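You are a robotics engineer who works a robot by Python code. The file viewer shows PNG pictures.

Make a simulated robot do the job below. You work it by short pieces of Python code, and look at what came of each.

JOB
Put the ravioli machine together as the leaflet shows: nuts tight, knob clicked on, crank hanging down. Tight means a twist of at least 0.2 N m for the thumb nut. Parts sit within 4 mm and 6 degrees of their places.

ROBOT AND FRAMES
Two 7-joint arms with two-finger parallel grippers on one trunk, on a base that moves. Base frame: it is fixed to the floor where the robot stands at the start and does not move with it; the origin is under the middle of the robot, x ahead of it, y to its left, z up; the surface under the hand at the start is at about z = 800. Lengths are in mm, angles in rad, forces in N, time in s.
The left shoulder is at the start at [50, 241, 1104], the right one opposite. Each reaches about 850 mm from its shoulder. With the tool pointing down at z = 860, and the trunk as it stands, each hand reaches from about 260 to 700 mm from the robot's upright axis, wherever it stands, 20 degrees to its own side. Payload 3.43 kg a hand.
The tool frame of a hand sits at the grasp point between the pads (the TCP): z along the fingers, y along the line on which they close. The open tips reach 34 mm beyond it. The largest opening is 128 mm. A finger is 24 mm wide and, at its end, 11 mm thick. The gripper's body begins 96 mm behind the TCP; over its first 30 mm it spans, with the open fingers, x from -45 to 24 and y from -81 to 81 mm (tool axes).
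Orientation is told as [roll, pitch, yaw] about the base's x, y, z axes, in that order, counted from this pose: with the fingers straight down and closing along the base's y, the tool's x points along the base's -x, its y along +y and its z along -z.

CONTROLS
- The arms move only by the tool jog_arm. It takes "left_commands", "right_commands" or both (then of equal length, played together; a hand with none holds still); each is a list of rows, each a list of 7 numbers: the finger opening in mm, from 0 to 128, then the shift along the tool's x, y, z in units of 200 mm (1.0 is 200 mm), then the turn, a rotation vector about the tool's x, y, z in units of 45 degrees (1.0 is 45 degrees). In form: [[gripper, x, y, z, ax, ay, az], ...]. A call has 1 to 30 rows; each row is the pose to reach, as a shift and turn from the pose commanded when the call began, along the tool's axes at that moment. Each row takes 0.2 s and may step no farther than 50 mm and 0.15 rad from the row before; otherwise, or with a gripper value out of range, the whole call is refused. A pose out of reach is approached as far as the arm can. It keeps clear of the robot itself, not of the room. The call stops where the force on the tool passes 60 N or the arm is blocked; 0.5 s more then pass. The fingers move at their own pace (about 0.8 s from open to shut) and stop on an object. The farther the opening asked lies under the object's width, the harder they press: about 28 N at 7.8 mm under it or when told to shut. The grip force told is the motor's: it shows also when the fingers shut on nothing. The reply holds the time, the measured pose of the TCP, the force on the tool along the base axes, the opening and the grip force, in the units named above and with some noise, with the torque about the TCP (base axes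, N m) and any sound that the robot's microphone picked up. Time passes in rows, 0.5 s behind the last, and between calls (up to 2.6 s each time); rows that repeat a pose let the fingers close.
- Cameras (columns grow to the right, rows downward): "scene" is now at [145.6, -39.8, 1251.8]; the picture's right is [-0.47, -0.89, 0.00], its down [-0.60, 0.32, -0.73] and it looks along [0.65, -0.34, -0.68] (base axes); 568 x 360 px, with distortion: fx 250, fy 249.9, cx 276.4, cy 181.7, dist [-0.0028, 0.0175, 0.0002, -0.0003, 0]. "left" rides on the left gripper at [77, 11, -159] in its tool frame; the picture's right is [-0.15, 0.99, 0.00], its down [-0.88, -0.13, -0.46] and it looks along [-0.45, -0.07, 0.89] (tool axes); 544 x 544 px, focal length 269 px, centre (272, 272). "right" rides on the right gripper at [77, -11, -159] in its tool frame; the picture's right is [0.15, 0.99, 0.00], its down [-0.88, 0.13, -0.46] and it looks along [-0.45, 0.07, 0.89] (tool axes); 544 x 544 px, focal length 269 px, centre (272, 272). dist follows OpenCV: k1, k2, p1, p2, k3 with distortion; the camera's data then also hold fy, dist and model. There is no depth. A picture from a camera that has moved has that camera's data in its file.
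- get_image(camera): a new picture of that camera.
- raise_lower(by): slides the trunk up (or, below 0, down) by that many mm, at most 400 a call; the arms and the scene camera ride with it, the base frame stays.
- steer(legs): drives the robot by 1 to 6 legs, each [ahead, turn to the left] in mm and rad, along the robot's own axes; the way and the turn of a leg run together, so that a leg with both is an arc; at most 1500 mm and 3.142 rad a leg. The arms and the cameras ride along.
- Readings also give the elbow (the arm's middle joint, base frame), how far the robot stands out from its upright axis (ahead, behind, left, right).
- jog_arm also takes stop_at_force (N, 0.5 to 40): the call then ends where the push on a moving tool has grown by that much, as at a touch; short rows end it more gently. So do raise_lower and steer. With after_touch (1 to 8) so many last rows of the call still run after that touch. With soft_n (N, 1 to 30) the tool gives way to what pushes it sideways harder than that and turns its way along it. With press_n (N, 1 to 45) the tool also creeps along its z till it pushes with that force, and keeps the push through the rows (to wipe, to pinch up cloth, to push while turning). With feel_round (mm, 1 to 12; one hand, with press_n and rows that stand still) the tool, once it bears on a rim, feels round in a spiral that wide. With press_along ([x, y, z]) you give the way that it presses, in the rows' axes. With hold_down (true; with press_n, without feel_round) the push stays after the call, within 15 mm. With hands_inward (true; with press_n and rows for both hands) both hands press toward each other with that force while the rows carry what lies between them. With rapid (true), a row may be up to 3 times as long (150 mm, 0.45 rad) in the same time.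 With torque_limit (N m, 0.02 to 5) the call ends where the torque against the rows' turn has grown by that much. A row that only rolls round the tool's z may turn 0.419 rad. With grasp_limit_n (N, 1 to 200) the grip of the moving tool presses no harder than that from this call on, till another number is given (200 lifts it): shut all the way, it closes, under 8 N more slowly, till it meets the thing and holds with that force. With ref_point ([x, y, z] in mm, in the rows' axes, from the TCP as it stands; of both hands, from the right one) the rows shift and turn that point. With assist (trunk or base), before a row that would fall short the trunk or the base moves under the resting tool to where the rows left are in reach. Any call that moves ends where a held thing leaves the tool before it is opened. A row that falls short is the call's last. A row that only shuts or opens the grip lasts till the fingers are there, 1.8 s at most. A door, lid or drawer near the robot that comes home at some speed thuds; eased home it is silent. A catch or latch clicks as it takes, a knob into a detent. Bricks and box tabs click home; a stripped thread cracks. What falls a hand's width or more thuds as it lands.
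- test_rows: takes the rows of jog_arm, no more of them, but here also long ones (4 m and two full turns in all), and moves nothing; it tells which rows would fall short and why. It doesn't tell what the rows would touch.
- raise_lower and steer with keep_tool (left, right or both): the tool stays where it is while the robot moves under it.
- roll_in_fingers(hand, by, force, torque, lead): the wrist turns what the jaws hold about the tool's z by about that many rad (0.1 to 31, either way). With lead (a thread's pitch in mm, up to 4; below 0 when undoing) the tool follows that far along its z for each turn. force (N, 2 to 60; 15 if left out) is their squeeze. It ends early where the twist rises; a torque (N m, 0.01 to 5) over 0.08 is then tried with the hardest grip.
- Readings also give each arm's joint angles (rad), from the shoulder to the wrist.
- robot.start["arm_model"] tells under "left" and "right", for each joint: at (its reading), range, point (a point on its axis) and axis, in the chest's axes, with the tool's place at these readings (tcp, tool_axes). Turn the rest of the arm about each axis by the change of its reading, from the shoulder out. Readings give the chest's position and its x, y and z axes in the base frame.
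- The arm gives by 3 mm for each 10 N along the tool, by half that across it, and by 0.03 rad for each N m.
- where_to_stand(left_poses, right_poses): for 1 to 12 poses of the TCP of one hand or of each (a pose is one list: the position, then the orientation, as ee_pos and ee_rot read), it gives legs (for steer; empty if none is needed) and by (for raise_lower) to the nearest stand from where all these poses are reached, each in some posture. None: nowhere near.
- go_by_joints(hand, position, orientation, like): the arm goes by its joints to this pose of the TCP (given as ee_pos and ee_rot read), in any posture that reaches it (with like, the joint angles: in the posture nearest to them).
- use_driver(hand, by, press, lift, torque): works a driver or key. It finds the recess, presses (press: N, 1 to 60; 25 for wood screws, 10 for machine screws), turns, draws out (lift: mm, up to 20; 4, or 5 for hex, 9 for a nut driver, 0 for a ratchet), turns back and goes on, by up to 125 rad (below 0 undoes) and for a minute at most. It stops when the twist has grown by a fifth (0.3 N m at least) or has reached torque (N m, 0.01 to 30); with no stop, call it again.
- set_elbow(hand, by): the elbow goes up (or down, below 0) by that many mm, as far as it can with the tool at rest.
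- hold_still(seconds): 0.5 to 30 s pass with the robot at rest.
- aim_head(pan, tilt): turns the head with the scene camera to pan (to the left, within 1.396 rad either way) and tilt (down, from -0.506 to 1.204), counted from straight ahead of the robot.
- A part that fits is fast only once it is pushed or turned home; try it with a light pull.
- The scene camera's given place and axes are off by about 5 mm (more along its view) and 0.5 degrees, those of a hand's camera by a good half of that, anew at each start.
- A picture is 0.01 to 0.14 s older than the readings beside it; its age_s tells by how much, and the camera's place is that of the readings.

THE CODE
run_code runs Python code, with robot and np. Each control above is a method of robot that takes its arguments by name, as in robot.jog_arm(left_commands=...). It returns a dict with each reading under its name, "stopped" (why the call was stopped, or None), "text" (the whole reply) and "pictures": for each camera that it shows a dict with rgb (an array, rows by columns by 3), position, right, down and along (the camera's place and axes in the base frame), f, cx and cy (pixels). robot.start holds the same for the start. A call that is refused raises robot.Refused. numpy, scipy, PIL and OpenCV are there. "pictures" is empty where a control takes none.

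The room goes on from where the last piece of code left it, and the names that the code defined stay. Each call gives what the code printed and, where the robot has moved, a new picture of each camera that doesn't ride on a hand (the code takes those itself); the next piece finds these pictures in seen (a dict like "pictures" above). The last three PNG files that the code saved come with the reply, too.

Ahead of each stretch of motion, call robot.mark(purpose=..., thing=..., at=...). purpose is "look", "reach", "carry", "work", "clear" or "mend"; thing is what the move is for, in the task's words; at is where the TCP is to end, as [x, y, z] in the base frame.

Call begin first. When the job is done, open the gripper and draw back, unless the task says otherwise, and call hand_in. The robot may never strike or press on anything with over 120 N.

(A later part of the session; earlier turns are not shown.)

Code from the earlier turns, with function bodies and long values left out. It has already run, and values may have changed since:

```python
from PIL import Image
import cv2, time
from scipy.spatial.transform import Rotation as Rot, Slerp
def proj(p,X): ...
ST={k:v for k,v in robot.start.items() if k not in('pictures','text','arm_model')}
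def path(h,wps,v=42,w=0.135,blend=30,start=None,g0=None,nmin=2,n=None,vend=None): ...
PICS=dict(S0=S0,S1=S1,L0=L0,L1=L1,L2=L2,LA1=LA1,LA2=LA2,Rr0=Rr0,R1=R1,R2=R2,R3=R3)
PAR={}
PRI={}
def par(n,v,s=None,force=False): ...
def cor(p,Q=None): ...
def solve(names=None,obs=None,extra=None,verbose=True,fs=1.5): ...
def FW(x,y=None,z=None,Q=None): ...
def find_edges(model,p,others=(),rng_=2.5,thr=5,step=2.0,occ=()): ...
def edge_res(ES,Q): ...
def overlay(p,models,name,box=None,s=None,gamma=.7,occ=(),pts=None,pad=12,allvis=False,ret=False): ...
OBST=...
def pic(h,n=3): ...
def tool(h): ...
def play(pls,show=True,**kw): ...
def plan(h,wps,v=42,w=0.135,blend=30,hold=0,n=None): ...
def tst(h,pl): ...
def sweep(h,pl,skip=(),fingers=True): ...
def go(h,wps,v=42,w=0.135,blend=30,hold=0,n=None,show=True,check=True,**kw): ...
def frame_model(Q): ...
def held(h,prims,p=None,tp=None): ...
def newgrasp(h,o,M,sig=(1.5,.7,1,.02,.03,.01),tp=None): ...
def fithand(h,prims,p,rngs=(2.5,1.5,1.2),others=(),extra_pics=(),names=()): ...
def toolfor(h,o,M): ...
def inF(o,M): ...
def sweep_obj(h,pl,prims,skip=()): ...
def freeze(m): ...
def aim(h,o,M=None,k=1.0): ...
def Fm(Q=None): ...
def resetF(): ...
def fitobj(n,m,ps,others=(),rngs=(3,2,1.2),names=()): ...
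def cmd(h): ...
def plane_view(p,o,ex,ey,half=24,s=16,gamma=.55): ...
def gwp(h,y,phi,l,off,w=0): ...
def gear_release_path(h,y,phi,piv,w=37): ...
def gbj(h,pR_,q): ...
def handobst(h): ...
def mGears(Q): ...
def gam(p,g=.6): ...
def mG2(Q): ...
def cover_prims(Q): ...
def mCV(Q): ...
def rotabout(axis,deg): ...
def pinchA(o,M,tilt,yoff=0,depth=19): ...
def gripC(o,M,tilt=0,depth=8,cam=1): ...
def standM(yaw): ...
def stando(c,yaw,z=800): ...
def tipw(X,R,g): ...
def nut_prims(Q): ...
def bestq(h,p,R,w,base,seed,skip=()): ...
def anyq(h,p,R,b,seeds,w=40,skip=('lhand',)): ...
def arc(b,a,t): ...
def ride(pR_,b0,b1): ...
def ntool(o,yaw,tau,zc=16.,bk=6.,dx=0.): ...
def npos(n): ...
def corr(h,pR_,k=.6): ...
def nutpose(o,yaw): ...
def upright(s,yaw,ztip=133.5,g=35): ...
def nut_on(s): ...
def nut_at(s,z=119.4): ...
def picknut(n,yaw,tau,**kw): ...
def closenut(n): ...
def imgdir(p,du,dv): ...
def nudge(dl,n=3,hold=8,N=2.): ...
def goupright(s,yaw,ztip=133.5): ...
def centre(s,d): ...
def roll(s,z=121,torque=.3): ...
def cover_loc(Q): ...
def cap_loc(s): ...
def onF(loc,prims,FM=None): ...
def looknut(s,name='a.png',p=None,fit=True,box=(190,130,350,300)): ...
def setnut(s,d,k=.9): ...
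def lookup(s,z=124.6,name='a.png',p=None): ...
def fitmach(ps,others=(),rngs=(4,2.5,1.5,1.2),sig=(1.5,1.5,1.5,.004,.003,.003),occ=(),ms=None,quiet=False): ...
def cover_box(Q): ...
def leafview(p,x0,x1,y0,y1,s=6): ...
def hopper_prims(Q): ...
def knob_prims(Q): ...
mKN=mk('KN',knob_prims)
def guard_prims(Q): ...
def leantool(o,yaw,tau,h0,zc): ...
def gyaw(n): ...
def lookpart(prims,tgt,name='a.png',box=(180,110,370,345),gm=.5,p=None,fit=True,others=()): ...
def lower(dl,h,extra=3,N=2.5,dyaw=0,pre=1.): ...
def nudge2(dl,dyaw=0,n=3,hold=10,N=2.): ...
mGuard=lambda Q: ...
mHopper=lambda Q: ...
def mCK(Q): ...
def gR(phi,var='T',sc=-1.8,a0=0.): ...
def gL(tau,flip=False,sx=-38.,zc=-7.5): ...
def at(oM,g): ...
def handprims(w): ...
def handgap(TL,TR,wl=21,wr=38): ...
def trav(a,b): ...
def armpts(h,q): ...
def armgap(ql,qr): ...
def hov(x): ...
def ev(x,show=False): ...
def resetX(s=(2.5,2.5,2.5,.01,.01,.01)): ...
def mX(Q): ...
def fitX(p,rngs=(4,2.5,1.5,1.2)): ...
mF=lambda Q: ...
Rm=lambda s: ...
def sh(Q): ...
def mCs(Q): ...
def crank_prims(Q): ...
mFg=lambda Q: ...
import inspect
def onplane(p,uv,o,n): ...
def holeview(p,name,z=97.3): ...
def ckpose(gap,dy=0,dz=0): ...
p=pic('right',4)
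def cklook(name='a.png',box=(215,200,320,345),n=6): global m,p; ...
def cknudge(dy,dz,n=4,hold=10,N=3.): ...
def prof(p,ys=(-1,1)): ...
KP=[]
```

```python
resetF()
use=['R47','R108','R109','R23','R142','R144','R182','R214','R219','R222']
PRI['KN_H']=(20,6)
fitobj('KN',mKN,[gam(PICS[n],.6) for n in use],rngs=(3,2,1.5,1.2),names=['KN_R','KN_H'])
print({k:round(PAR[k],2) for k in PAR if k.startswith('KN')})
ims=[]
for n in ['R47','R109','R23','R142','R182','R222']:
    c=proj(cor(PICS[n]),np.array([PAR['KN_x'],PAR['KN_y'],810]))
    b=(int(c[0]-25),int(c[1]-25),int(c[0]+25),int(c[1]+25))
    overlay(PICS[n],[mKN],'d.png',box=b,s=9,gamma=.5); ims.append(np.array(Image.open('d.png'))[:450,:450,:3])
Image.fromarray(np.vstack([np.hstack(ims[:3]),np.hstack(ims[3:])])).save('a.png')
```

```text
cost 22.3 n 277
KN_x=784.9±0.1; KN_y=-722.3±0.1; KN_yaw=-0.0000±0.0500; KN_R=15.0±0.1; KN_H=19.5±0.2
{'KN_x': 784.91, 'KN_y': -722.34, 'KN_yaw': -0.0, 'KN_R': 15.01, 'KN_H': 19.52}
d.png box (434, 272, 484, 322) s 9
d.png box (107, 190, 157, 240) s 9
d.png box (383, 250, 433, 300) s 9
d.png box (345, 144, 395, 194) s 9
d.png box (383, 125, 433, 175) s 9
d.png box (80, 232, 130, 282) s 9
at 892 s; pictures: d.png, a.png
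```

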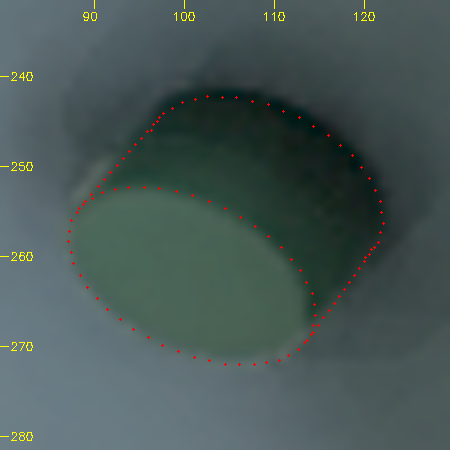

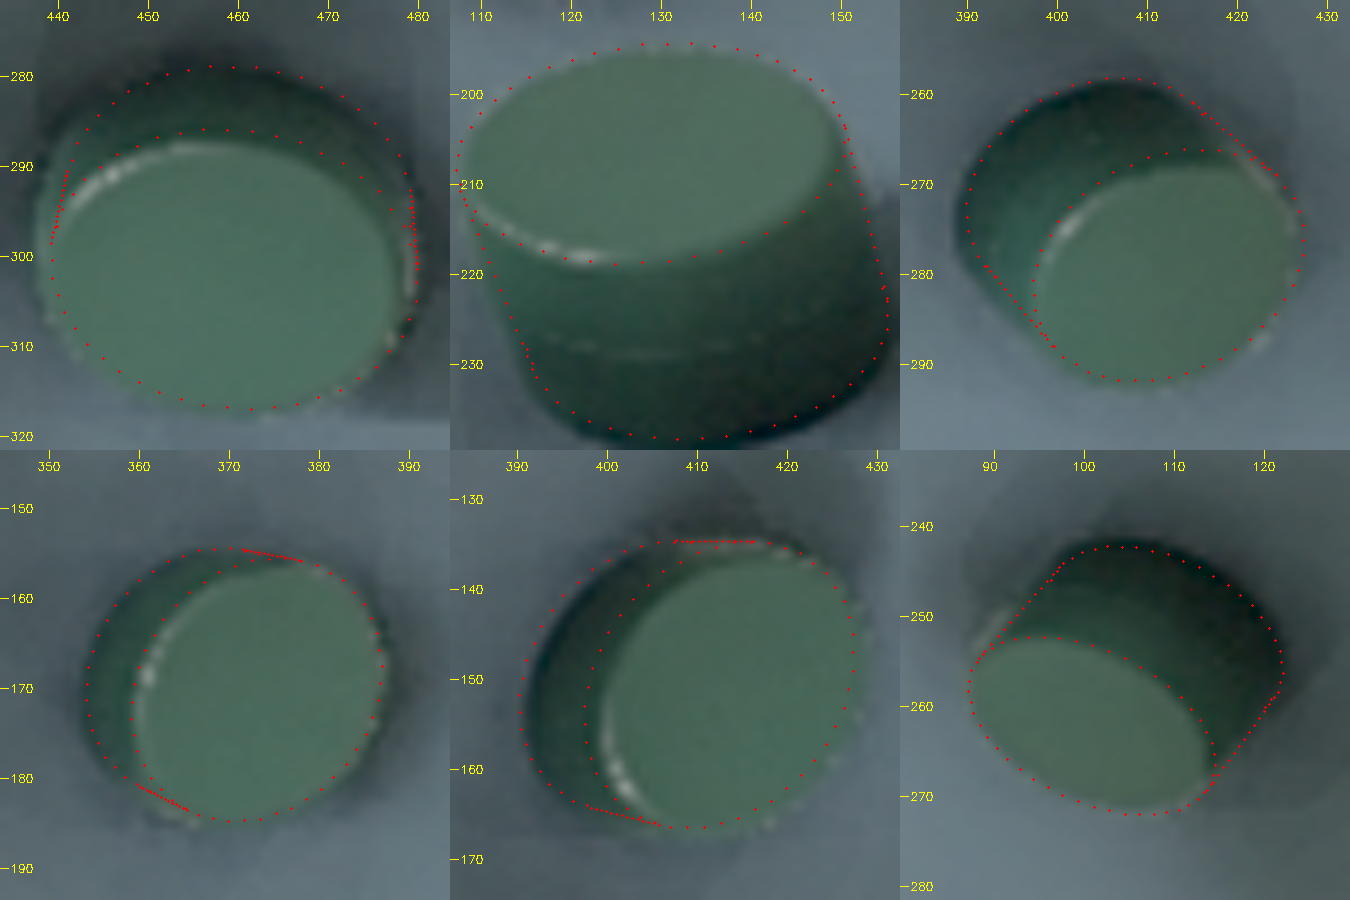

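```python
resetF(); Xf,Yf,Zf=Fm()[1].T
RK=np.c_[Xf,-Yf,-Zf]; RK=Rot.from_matrix(RK).as_matrix(); print(RK)
KG=np.array([PAR['KN_x'],PAR['KN_y'],838.])
pc,Rc=cmd('right'); print(pc-tool('right')[0],(pc-tool('right')[0])@Fm()[1])
a=(pc+1.2*Xf,Rc,32)
A=[a]*3+path('right',[(pc+4*Xf+[0,0,35],Rc,32),(pc+8*Xf+[0,0,75],Rc,32)],v=30,w=.135,blend=10,start=a[:2])
print(len(A),[round(x[2]) for x in A])
B=path('right',[(FW(100,120,205),Rot.from_rotvec(.6*Rot.from_matrix(RK@Rc.T).as_rotvec()).as_matrix()@Rc,48),(KG+[0,0,105],RK,48),(KG+[0,0,42],RK,48)],v=42,w=.135,blend=35,start=A[-1][:2])
print(len(B),[round(x[2]) for x in B]); print(tst('right',A+B+[(KG,RK,48)]))
print(sweep('right',A[3:])); print(sweep('right',A[-1:]+B+[(KG,RK,48)]))
```

```text
[[-0.5  -0.87  0.  ]
 [-0.87  0.5  -0.  ]
 [ 0.    0.   -1.  ]]
[-0.61 -0.14 -0.19] [ 0.43 -0.46 -0.19]
8 [32, 32, 32, 32, 32, 32, 32, 32]
9 [48, 48, 48, 48, 48, 48, 48, 48, 48]
every row is in reach
{'leaflet': 388.7, 'lstand': 397.0, 'frame': 2.5, 'wall': 213.0, 'table': 87.6, 'r2': 38.5, 'r1': 43.4, 'r3': 38.8, 'r4': 43.8, 'capR': 37.8, 'capL': 198.7, 'rack': 186.6, 'gears': 214.2, 'knob': 186.4, 'hopper': 39.1, 'guard': 38.1, 'cover': 214.5, 'nRR': 53.6, 'nFR': 53.0, 'nFL': 201.2, 'nRL': 201.6}
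{'leaflet': 337.0, 'lstand': 355.6, 'frame': 32.9, 'wall': 49.2, 'table': 4.0, 'r2': 67.1, 'r1': 71.2, 'r3': 61.5, 'r4': 56.1, 'capR': 38.9, 'capL': 92.9, 'rack': 220.5, 'gears': 117.3, 'knob': 9.0, 'hopper': 29.5, 'guard': 53.8, 'cover': 106.0, 'nRR': 25.9, 'nFR': 60.0, 'nFL': 200.5, 'nRL': 87.2}
at 892 s; pictures: scene
```

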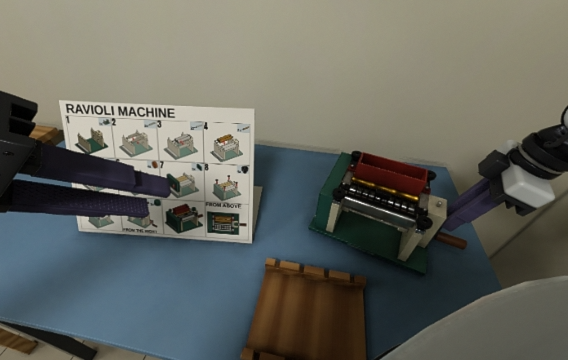

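```python
robot.mark(purpose='clear',thing='crank',at=[float(x) for x in A[-1][0]])
r=play({'right':A})
p=pic('right',6); resetF()
def mCKs(Q): return FW(122.7+Q['CS_g'],0,97.1+Q['CS_z']),Fm()[1]@Rot.from_rotvec([Q['CS_a'],Q['CS_b'],0]).as_matrix()@np.c_[[-1,0,0],[0,0,1],[0,1,0]],crank_prims(Q)
for n,s in (('CS_g',2),('CS_z',.3),('CS_a',.05),('CS_b',.03)): par(n,0,s,True)
fitmach([p],[freeze(mCKs)],rngs=(3,2,1.5,1.2),ms=[frame_model])
for rg in (3,2,1.2):
    ES=[find_edges(mCKs,p,[frame_model],rng_=rg)]; solve(['CS_g','CS_z','CS_a','CS_b'],obs=[],extra=lambda Q:edge_res(ES,Q),fs=.8,verbose=rg==1.2)
overlay(p,[mCKs,frame_model],'a.png',box=(170,90,370,330),gamma=.55)
```

```text
R t 894.2 p [561.9, -732.4, 992.6] r [0.002, -0.269, 1.038] F [0.2, 0.2, 0.4] T [0.0, -0.05, -0.01] w 31.7 g 0.1 stop: None
   > right joints allow a turn about the tool's z of: [1.222, -5.411]
   > stops so far: 1
   err [2.   1.49 0.76] [ 7.92 -1.49 -1.48]
frame shift [-0.2  -1.69  0.38  1.03  0.65  0.78] med res [(233, 0.29)]
cost 6.7 n 126
CS_g=1.3±0.3; CS_z=-0.1±0.3; CS_a=0.0±0.0; CS_b=0.0±0.0
a.png box (170, 90, 370, 330) s 5
at 894 s; pictures: scene, a.png
```

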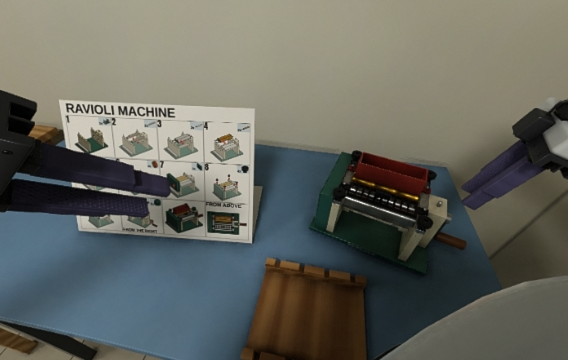

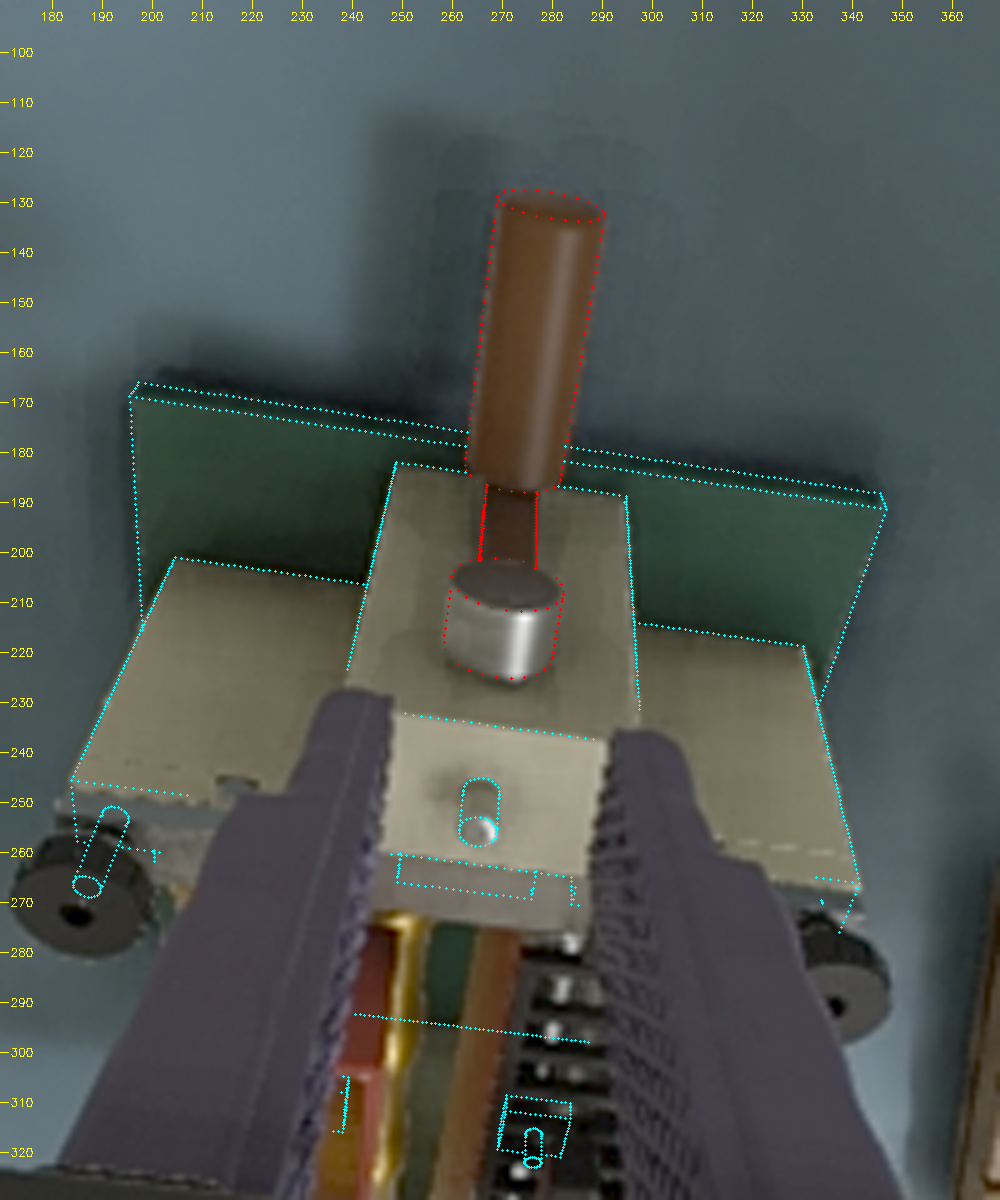

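```python
print({k:round(PAR[k],4) for k in PAR if k.startswith('CS_')}, np.degrees([PAR['CS_a'],PAR['CS_b']]))
resetF()
OBST['crank']=freeze(mCKs)
robot.mark(purpose='reach',thing='knob',at=[float(x) for x in KG])
r=play({'right':B})
p=pic('right',6)
fitobj('KN',mKN,[gam(p,.6)],rngs=(3,2,1.5,1.2))
print(np.array([PAR['KN_x'],PAR['KN_y']])-KG[:2], tool('right')[0])
overlay(p,[mKN],'a.png',box=(190,150,350,330),gamma=.55)
```

```text
{'CS_x': 418.1529, 'CS_y': -563.9659, 'CS_yaw': -1.8109, 'CS_g': 1.3254, 'CS_z': -0.0649, 'CS_a': 0.0099, 'CS_b': 0.0373} [0.57 2.14]
R t 896.5 p [786.3, -721.4, 880.6] r [0.0, -0.005, 1.043] F [-0.7, -0.9, 0.6] T [0.01, 0.04, 0.01] w 48.0 g 0.0 stop: None
   > right joints allow a turn about the tool's z of: [0.698, -5.236]
   > stops so far: 1
   err [ 3.35  2.54 -0.52] [ 3.86 -0.09 -6.35]
cost 2.1 n 29
KN_x=785.5±0.3; KN_y=-722.7±0.3; KN_yaw=-0.0000±0.0500
[ 0.6  -0.41] [ 788.26 -719.8   879.48]
a.png box (190, 150, 350, 330) s 7
at 897 s; pictures: scene, a.png
```

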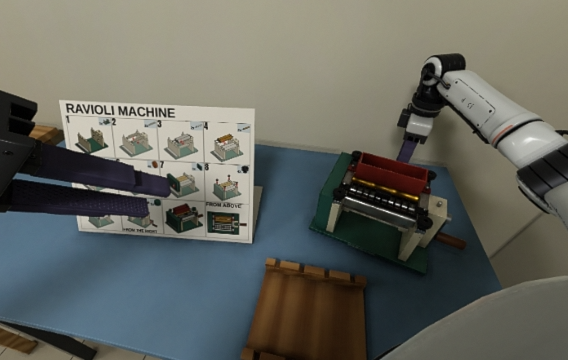

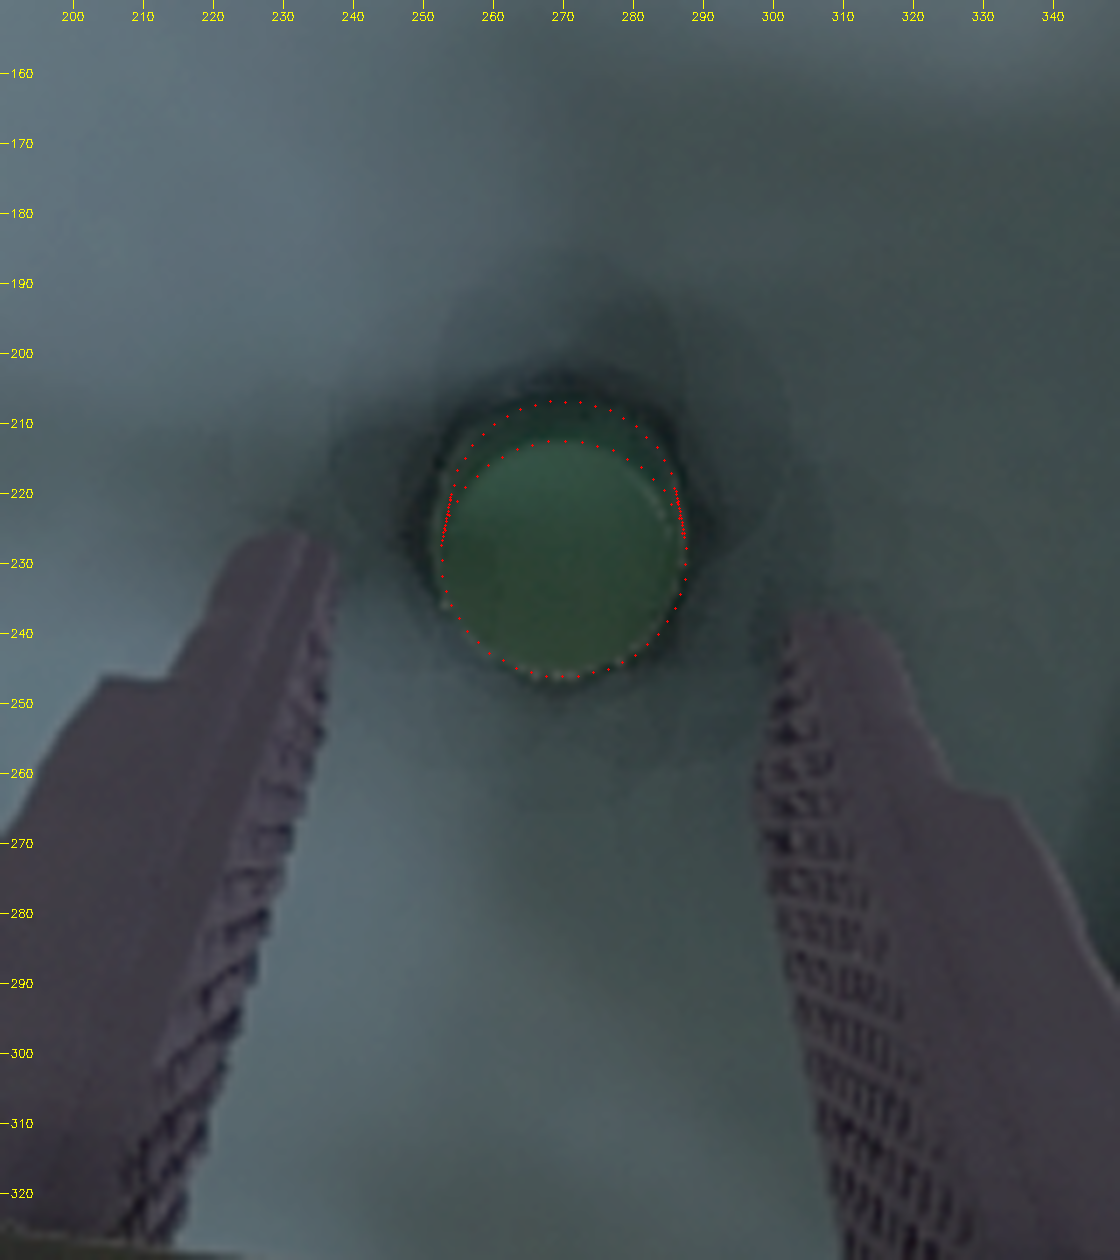

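```python
KG=np.array([785.4,-722.7,838.])
tg=corr('right',(KG,RK),k=.8)
r=go('right',[(tg[0]+[0,0,25],tg[1],48),(tg[0],tg[1],48)],v=16,blend=5,hold=1)
print('tool-knob',(tool('right')[0]-KG)@Fm()[1])
```

```text
R t 897.9 p [782.5, -724.2, 839.7] r [0.0, -0.003, 1.052] F [-0.4, 0.6, -0.3] T [-0.02, -0.01, -0.06] w 48.0 g 0.1 stop: None
   > right joints allow a turn about the tool's z of: [0.698, -5.236]
   > stops so far: 1
   err [3.11 2.02 1.18] [ 5.66 -3.84 -1.53]
tool-knob [-0.21  0.38  1.6 ]
at 898 s; pictures: scene
```

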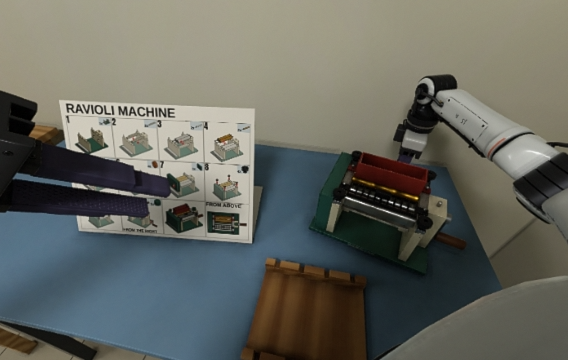

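```python
pc,Rc=cmd('right'); pc=pc+[0,0,-1.5]
r=play({'right':[(pc,Rc,0)]*2},grasp_limit_n=7)
print(ST['right_width'],ST['right_grasp_force'])
if ST['right_grasp_force']<3 or ST['right_width']>36:
    r=play({'right':[(pc,Rc,0)]*1},grasp_limit_n=7)
r=play({'right':[(pc,Rc,0)]*1},grasp_limit_n=200)
print('tool-knob',(tool('right')[0]-KG)@Fm()[1])
p=pic('right',6)
o0=tool('right')[0].copy(); o0[2]=800
newgrasp('right',o0,Fm()[1],sig=(1.5,.5,.7,.005,.005,.01))
m=fithand('right',knob_prims,gam(p,.6),rngs=(2.5,1.5,1.2),names=['KN_R','KN_H'])
overlay(p,[m],'a.png',box=(215,195,325,315),gamma=.5)
```

```text
R t 899.3 p [782.5, -723.2, 837.4] r [0.0, -0.003, 1.052] F [-0.9, -0.9, 0.7] T [0.04, -0.01, -0.01] w 33.4 g 0.0 stop: None
   > right joints allow a turn about the tool's z of: [0.698, -5.236]
   > stops so far: 1
   err [2.37 1.75 0.98] [ 7.38 -2.8  -3.26]
33.4 0.0
R t 899.7 p [782.5, -723.1, 837.4] r [0.0, -0.003, 1.052] F [0.2, 0.6, -0.2] T [-0.01, -0.03, -0.01] w 31.5 g 7.9 stop: None
   > right joints allow a turn about the tool's z of: [0.698, -5.236]
   > stops so far: 1
   err [2.35 1.76 0.98] [ 7.46 -2.66 -3.21]
R t 900.2 p [782.5, -723.2, 837.3] r [0.0, -0.003, 1.052] F [0.0, 0.0, 0.0] T [0.04, -0.03, -0.01] w 31.1 g 27.1 stop: None
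   > right joints allow a turn about the tool's z of: [0.698, -5.236]
   > stops so far: 1
   err [2.34 1.75 0.97] [ 7.42 -2.6  -3.24]
tool-knob [ 0.41 -0.15 -0.11]
cost 2.6 n 39
H_x=1.2±0.7; H_y=0.6±0.2; H_z=0.0±0.7; H_r0=0.0002±0.0049; H_r1=0.0000±0.0050; H_r2=-0.0000±0.0100; KN_R=15.3±0.3; KN_H=20.7±1.9
a.png box (215, 195, 325, 315) s 11
at 900 s; pictures: scene, a.png
```

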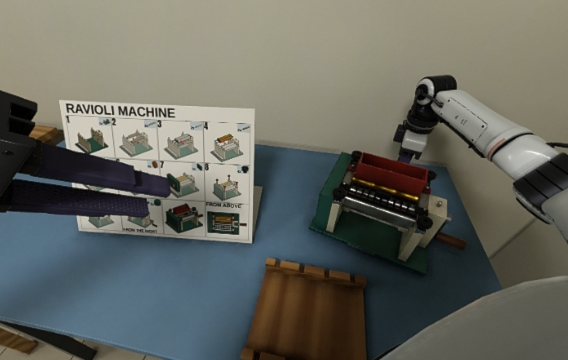

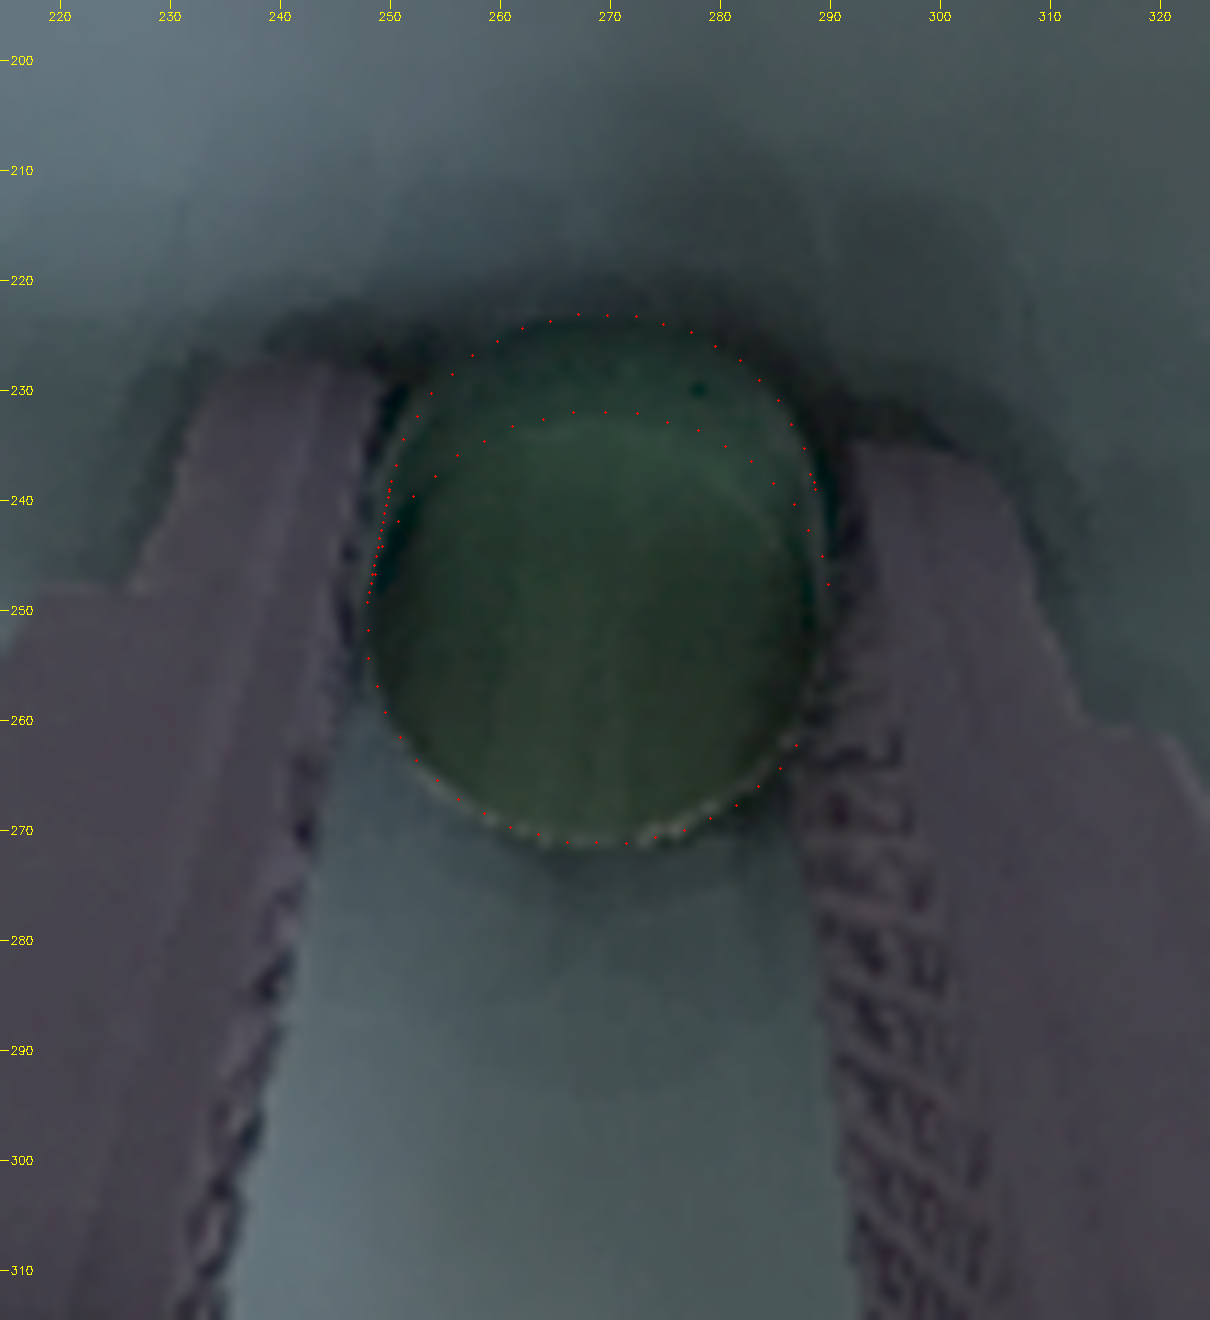

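```python
C=[]
resetF()
for n,q in PICS.items():
    if not n.startswith('R') or n in('Rr0',): continue
    pc=cor(q); X=FW(107,0,128); d=X-np.array(pc['position'])
    if d@np.array(pc['along'])<50: continue
    uv=proj(pc,X)
    if 30<uv[0]<514 and 30<uv[1]<320 and np.linalg.norm(d)<300: C.append(n); print(n,uv.round(),int(np.linalg.norm(d)),((d/np.linalg.norm(d))@Fm()[1]).round(2))
```

```text
R53 [237. 235.] 225 [ 0.08  0.34 -0.94]
R54 [234. 243.] 206 [ 0.09  0.37 -0.93]
R55 [234. 243.] 206 [ 0.09  0.37 -0.92]
R65 [480. 291.] 295 [ 0.67  0.22 -0.71]
R66 [503. 288.] 280 [ 0.7   0.22 -0.67]
R140 [176. 283.] 236 [-0.04 -0.26 -0.97]
R141 [170. 280.] 219 [-0.05 -0.27 -0.96]
R142 [176. 268.] 237 [ 0.43 -0.3  -0.85]
R143 [178. 266.] 235 [ 0.43 -0.29 -0.86]
R144 [368. 233.] 223 [-0.21 -0.39 -0.89]
R145 [369. 249.] 227 [-0.19 -0.45 -0.87]
R154 [312. 313.] 249 [ 0.35  0.48 -0.8 ]
R155 [315. 311.] 249 [ 0.34  0.48 -0.8 ]
R156 [191. 165.] 207 [-0.2   0.2  -0.96]
R157 [205. 153.] 202 [-0.17  0.14 -0.97]
R221 [260. 320.] 204 [-0.79 -0.04 -0.61]
R222 [261. 312.] 196 [-0.77 -0.04 -0.64]
R223 [266. 253.] 255 [-0.62 -0.04 -0.78]
at 900 s; pictures: none, as the robot has not moved
```

```python
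ims=[]
for n in ['R54','R141','R143','R144','R155','R157','R222','R223']:
    q=PICS[n]; resetF(); fitmach([q],rngs=(3,2,1.5,1.2),ms=[frame_model],quiet=True)
    Xf,Yf,Zf=Fm()[1].T
    a=plane_view(q,FW(107,0,PAR['hh']),Xf,Yf,half=20,s=9,gamma=.8); b=plane_view(q,FW(107,0,PAR['hh']+PAR['lk']),Xf,Yf,half=20,s=9,gamma=.8)
    for im in(a,b): cv2.circle(im,(180,180),int(3.5*9),(255,0,0),1)
    cv2.line(a,(int(180+15.7*9),0),(int(180+15.7*9),360),(255,0,255),1)
    cv2.putText(a,n,(20,40),0,1,(255,0,0),2); ims.append(np.vstack([a,b]))
Image.fromarray(np.hstack(ims[:4])).save('a.png'); Image.fromarray(np.hstack(ims[4:])).save('b.png'); resetF()
```

```text
at 900 s; pictures: a.png, b.png
```

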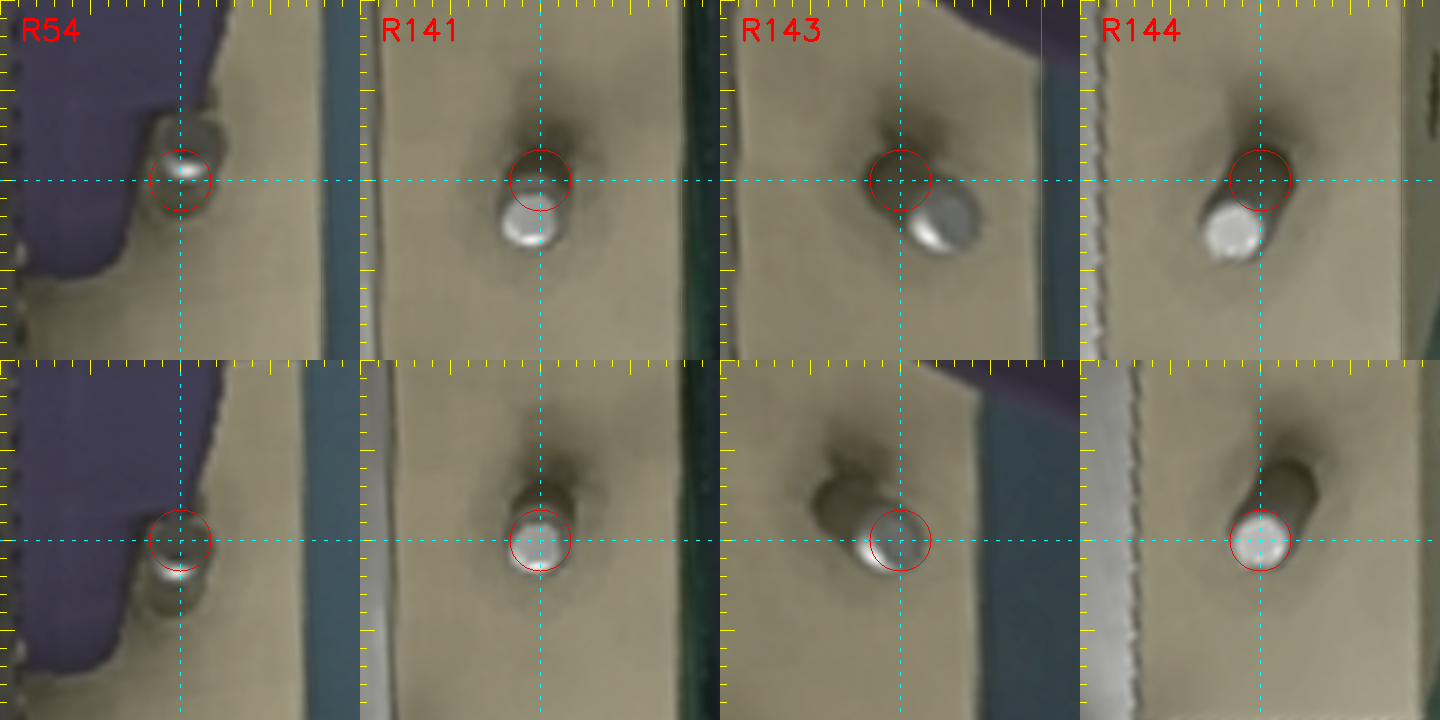

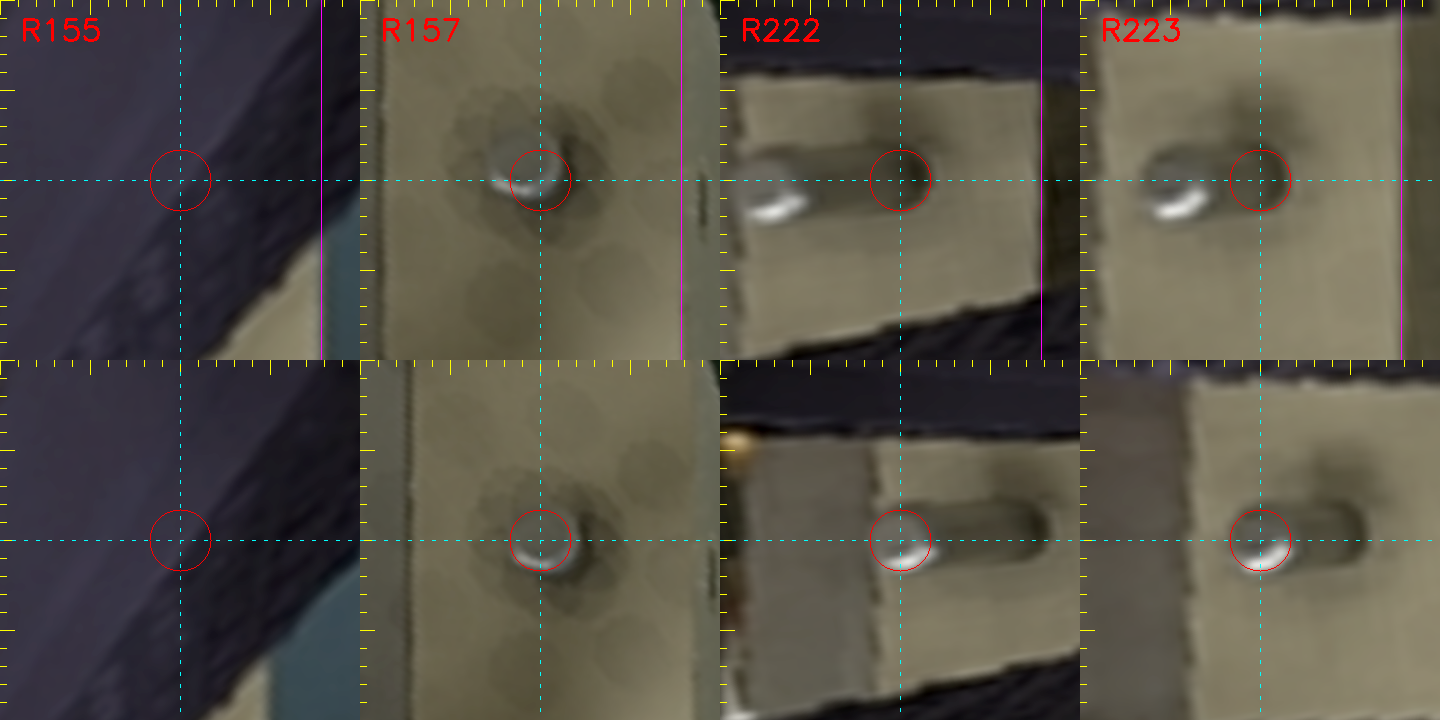

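```python
PAR['xk']=106.7
par('KN_R',15.9,.2,True); par('KN_H',21,1.5,True); par('KN_c',1.2,.7,True)
def knob_prims(Q): return [('c',2,0,0,Q['KN_R'],0,Q['KN_H']-Q['KN_c']),('c',2,0,0,Q['KN_R']-Q['KN_c'],Q['KN_H']-Q['KN_c'],Q['KN_H'])]
resetF(); OBST.pop('knob',None)
def knpose(z,dx=0,dy=0): return toolfor('right',FW(106.7+dx,dy,z),Fm()[1])
pc,Rc=cmd('right'); HK=knpose(140)
wk=[(pc+[0,0,70],Rc),toolfor('right',FW(105,135,160),Fm()[1]),knpose(170,6,30),knpose(165),HK]
plk=plan('right',wk,v=40,blend=30)
print(len(plk),tst('right',plk)); print(sweep('right',plk)); print(sweep_obj('right',plk,knob_prims))
print(sweep('right',[(*knpose(121.5),31)]))
```

```text
11 every row is in reach
{'leaflet': 340.6, 'lstand': 366.2, 'frame': 10.4, 'wall': 50.8, 'table': 12.8, 'r2': 33.5, 'r1': 46.1, 'r3': 33.3, 'r4': 45.4, 'capR': 25.0, 'capL': 97.1, 'rack': 205.4, 'gears': 121.5, 'hopper': 23.2, 'guard': 25.1, 'cover': 110.8, 'nRR': 28.6, 'nFR': 52.5, 'nFL': 173.1, 'nRL': 91.0, 'crank': 36.8}
{'leaflet': 365.7, 'lstand': 373.7, 'frame': 14.0, 'wall': 106.9, 'table': 8.8, 'r2': 30.6, 'r1': 44.4, 'r3': 30.7, 'r4': 44.4, 'capR': 20.7, 'capL': 136.1, 'rack': 202.8, 'gears': 159.6, 'hopper': 21.1, 'guard': 22.0, 'cover': 146.0, 'nRR': 24.9, 'nFR': 50.0, 'nFL': 173.3, 'nRL': 139.4, 'crank': 32.3}
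{'leaflet': 343.0, 'lstand': 377.4, 'frame': 3.9, 'wall': 248.8, 'table': 125.4, 'r2': 17.2, 'r1': 27.8, 'r3': 17.2, 'r4': 26.9, 'capR': 7.5, 'capL': 166.1, 'rack': 184.1, 'gears': 182.4, 'hopper': 4.7, 'guard': 4.2, 'cover': 182.7, 'nRR': 34.0, 'nFR': 35.1, 'nFL': 166.8, 'nRL': 166.4, 'crank': 22.3}
at 900 s; pictures: scene
```

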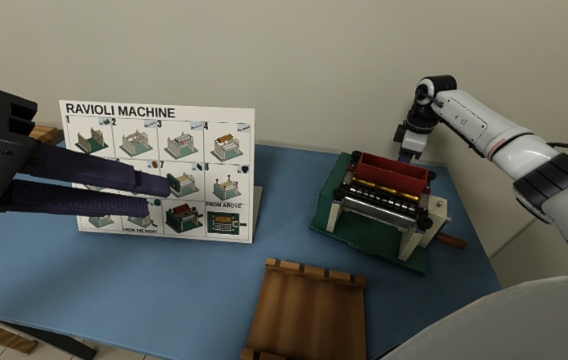

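```python
robot.mark(purpose='carry',thing='knob',at=[float(x) for x in knpose(121.5)[0]])
r=play({'right':plk})
def knlook(name='a.png',fit=True,names=(),box=(190,170,350,330)):
    global p,m
    p=pic('right',8); resetF()
    m=fithand('right',knob_prims,gam(p,.6),rngs=(1.8,1.2),names=names) if fit else held('right',knob_prims,p)
    fitmach([p],[freeze(m),OBST['crank']],rngs=(3,2,1.5,1.2),ms=[frame_model])
    o,M,_=m(PAR); a,b=inF(o,M); print('knob - seat',a-[106.7,0,121.5],'angles',b)
    if name: overlay(p,[m,frame_model],name,box=box,gamma=.55)
knlook(names=['KN_R','KN_H','KN_c'])
Image.fromarray(gam(p,.6)['rgb']).resize((1088,1088),Image.LANCZOS).save('b.png')
```

```text
R t 902.9 p [585.7, -693.1, 977.3] r [0.0, -0.013, 1.045] F [-0.6, 1.0, -0.9] T [0.0, 0.0, -0.01] w 31.1 g 27.2 stop: None
   > right joints allow a turn about the tool's z of: [0.698, -5.76]
   > stops so far: 1
   err [ 1.58  1.27 -0.61] [ 5.01 -5.02 -7.11]
cost 7.3 n 75
H_x=0.5±0.4; H_y=0.1±0.2; H_z=0.2±0.7; H_r0=-0.0004±0.0048; H_r1=0.0007±0.0049; H_r2=0.0000±0.0100; KN_R=15.8±0.2; KN_H=20.2±0.9; KN_c=1.0±0.2
frame shift [ 0.53 -1.43  0.75 -0.48  0.22 -2.14] med res [(247, 0.35)]
knob - seat [-3.68  0.26 16.79] angles [ 0.06  0.48 -0.38]
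a.png box (190, 170, 350, 330) s 8
at 903 s; pictures: scene, a.png, b.png
```

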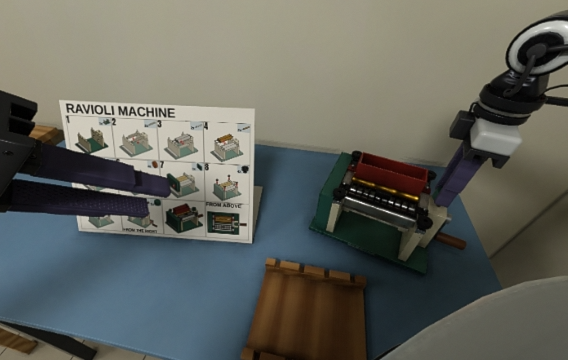

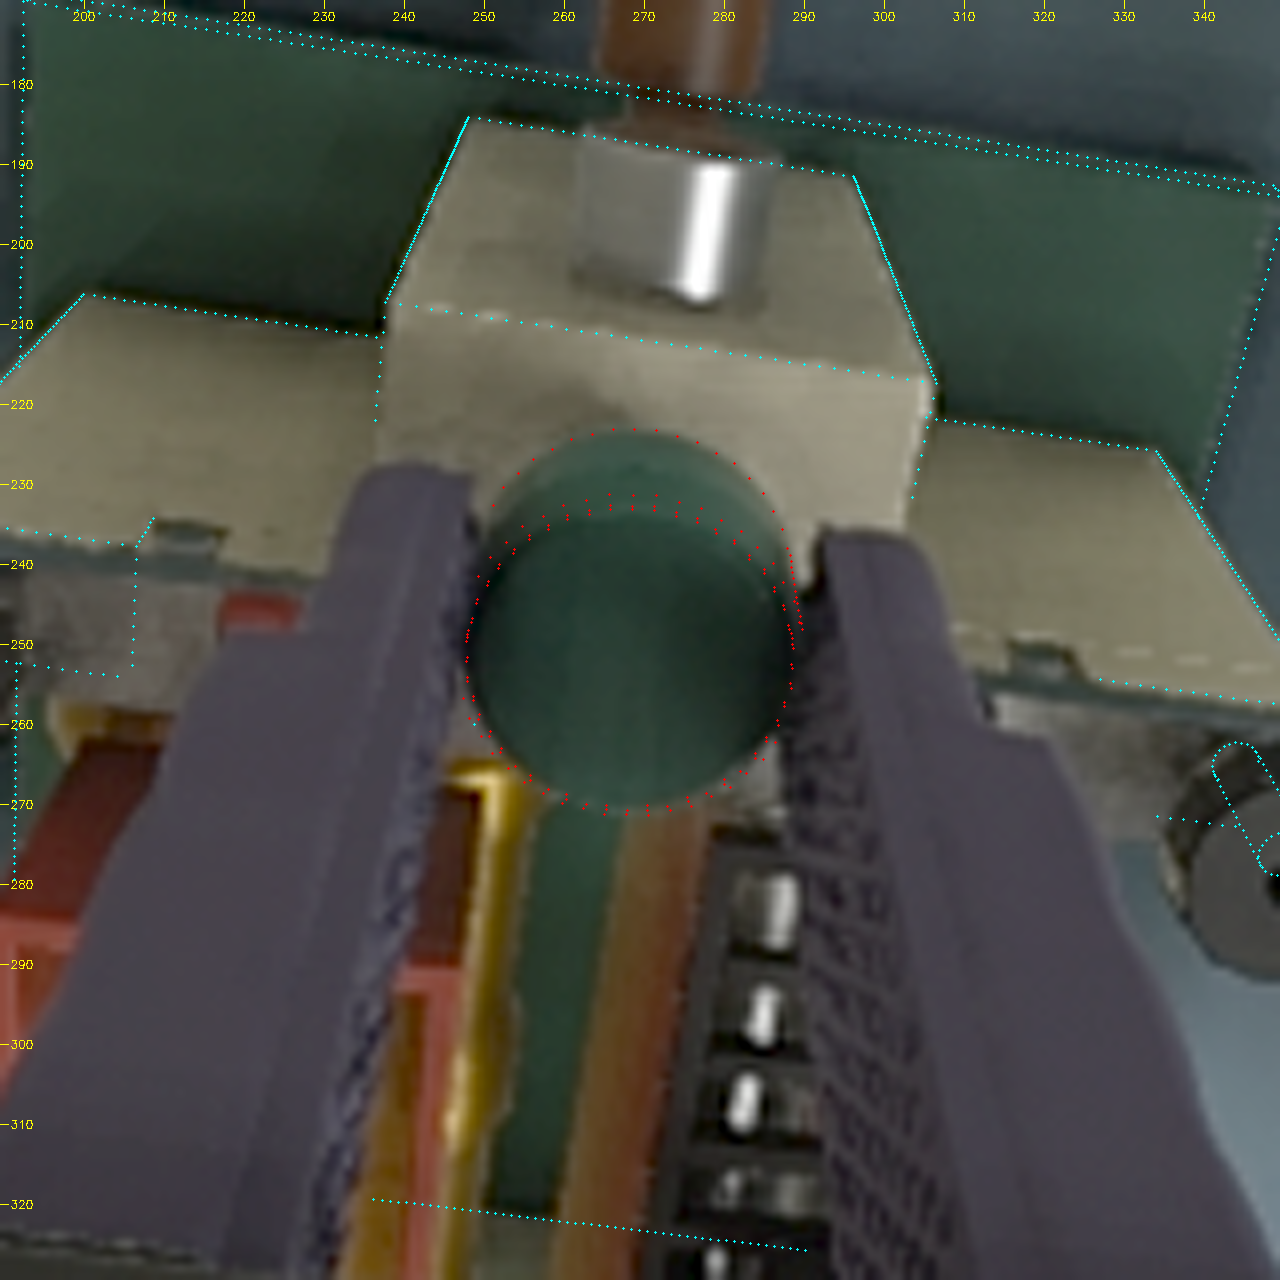

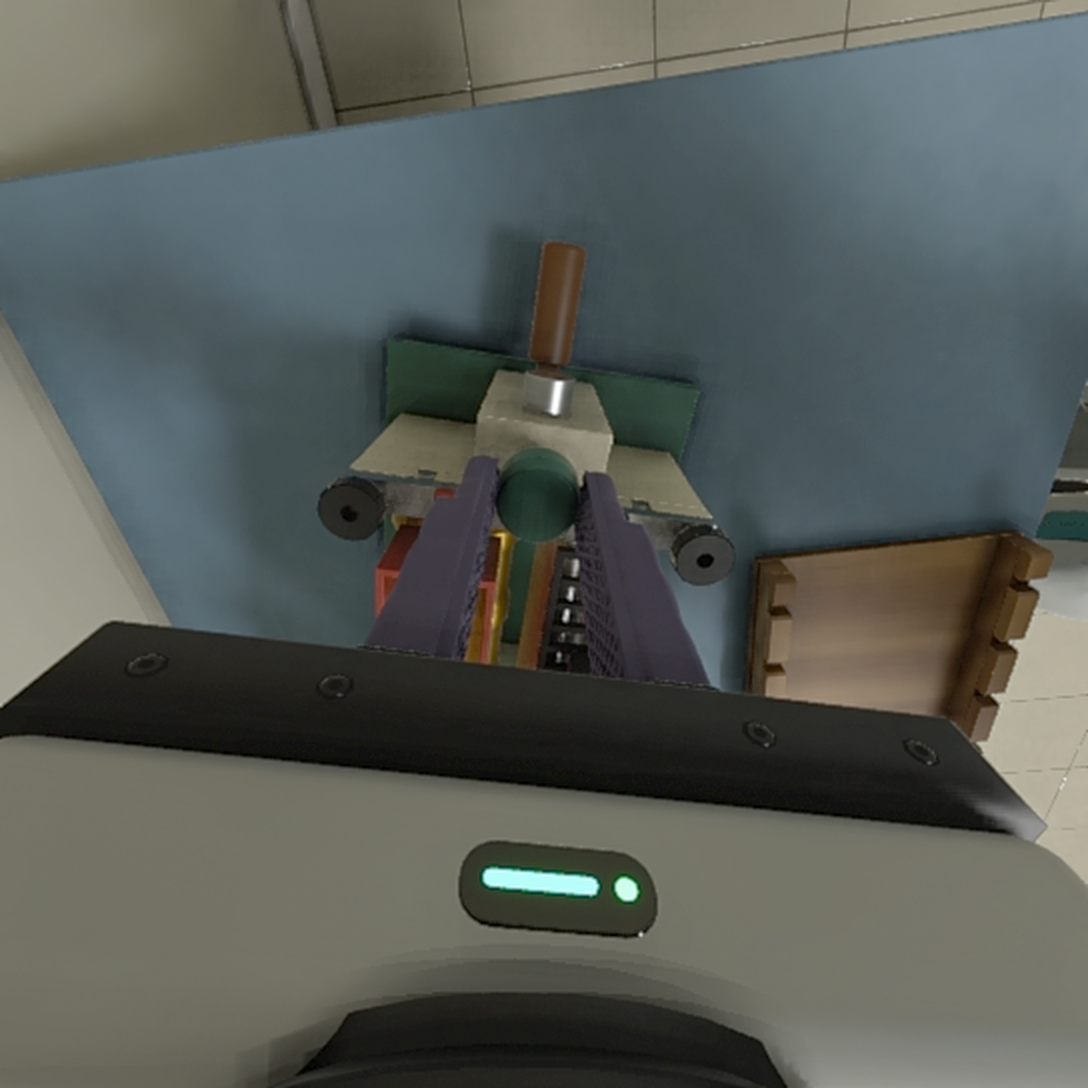

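```python
tg=aim('right',FW(106.7,0,135.5),k=1.0); print((tg[0]-cmd('right')[0])@Fm()[1])
r=go('right',[tg],n=3,hold=1,stop_at_force=3)
knlook(fit=False)
```

```text
[ 3.37 -0.22 -2.79]
R t 903.9 p [583.4, -694.0, 975.9] r [-0.005, -0.003, 1.054] F [0.4, 0.1, -0.2] T [0.0, -0.05, 0.01] w 31.1 g 27.3 stop: None
   > right joints allow a turn about the tool's z of: [0.698, -5.76]
   > stops so far: 1
   err [2.92 3.01 0.74] [ 3.32 -9.49 -4.77]
frame shift [ 1.28  0.08  1.34 -0.21 -0.47 -2.27] med res [(237, 0.31)]
knob - seat [-0.5   0.52 14.76] angles [0.31 0.05 0.12]
a.png box (190, 170, 350, 330) s 8
at 904 s; pictures: scene, a.png
```

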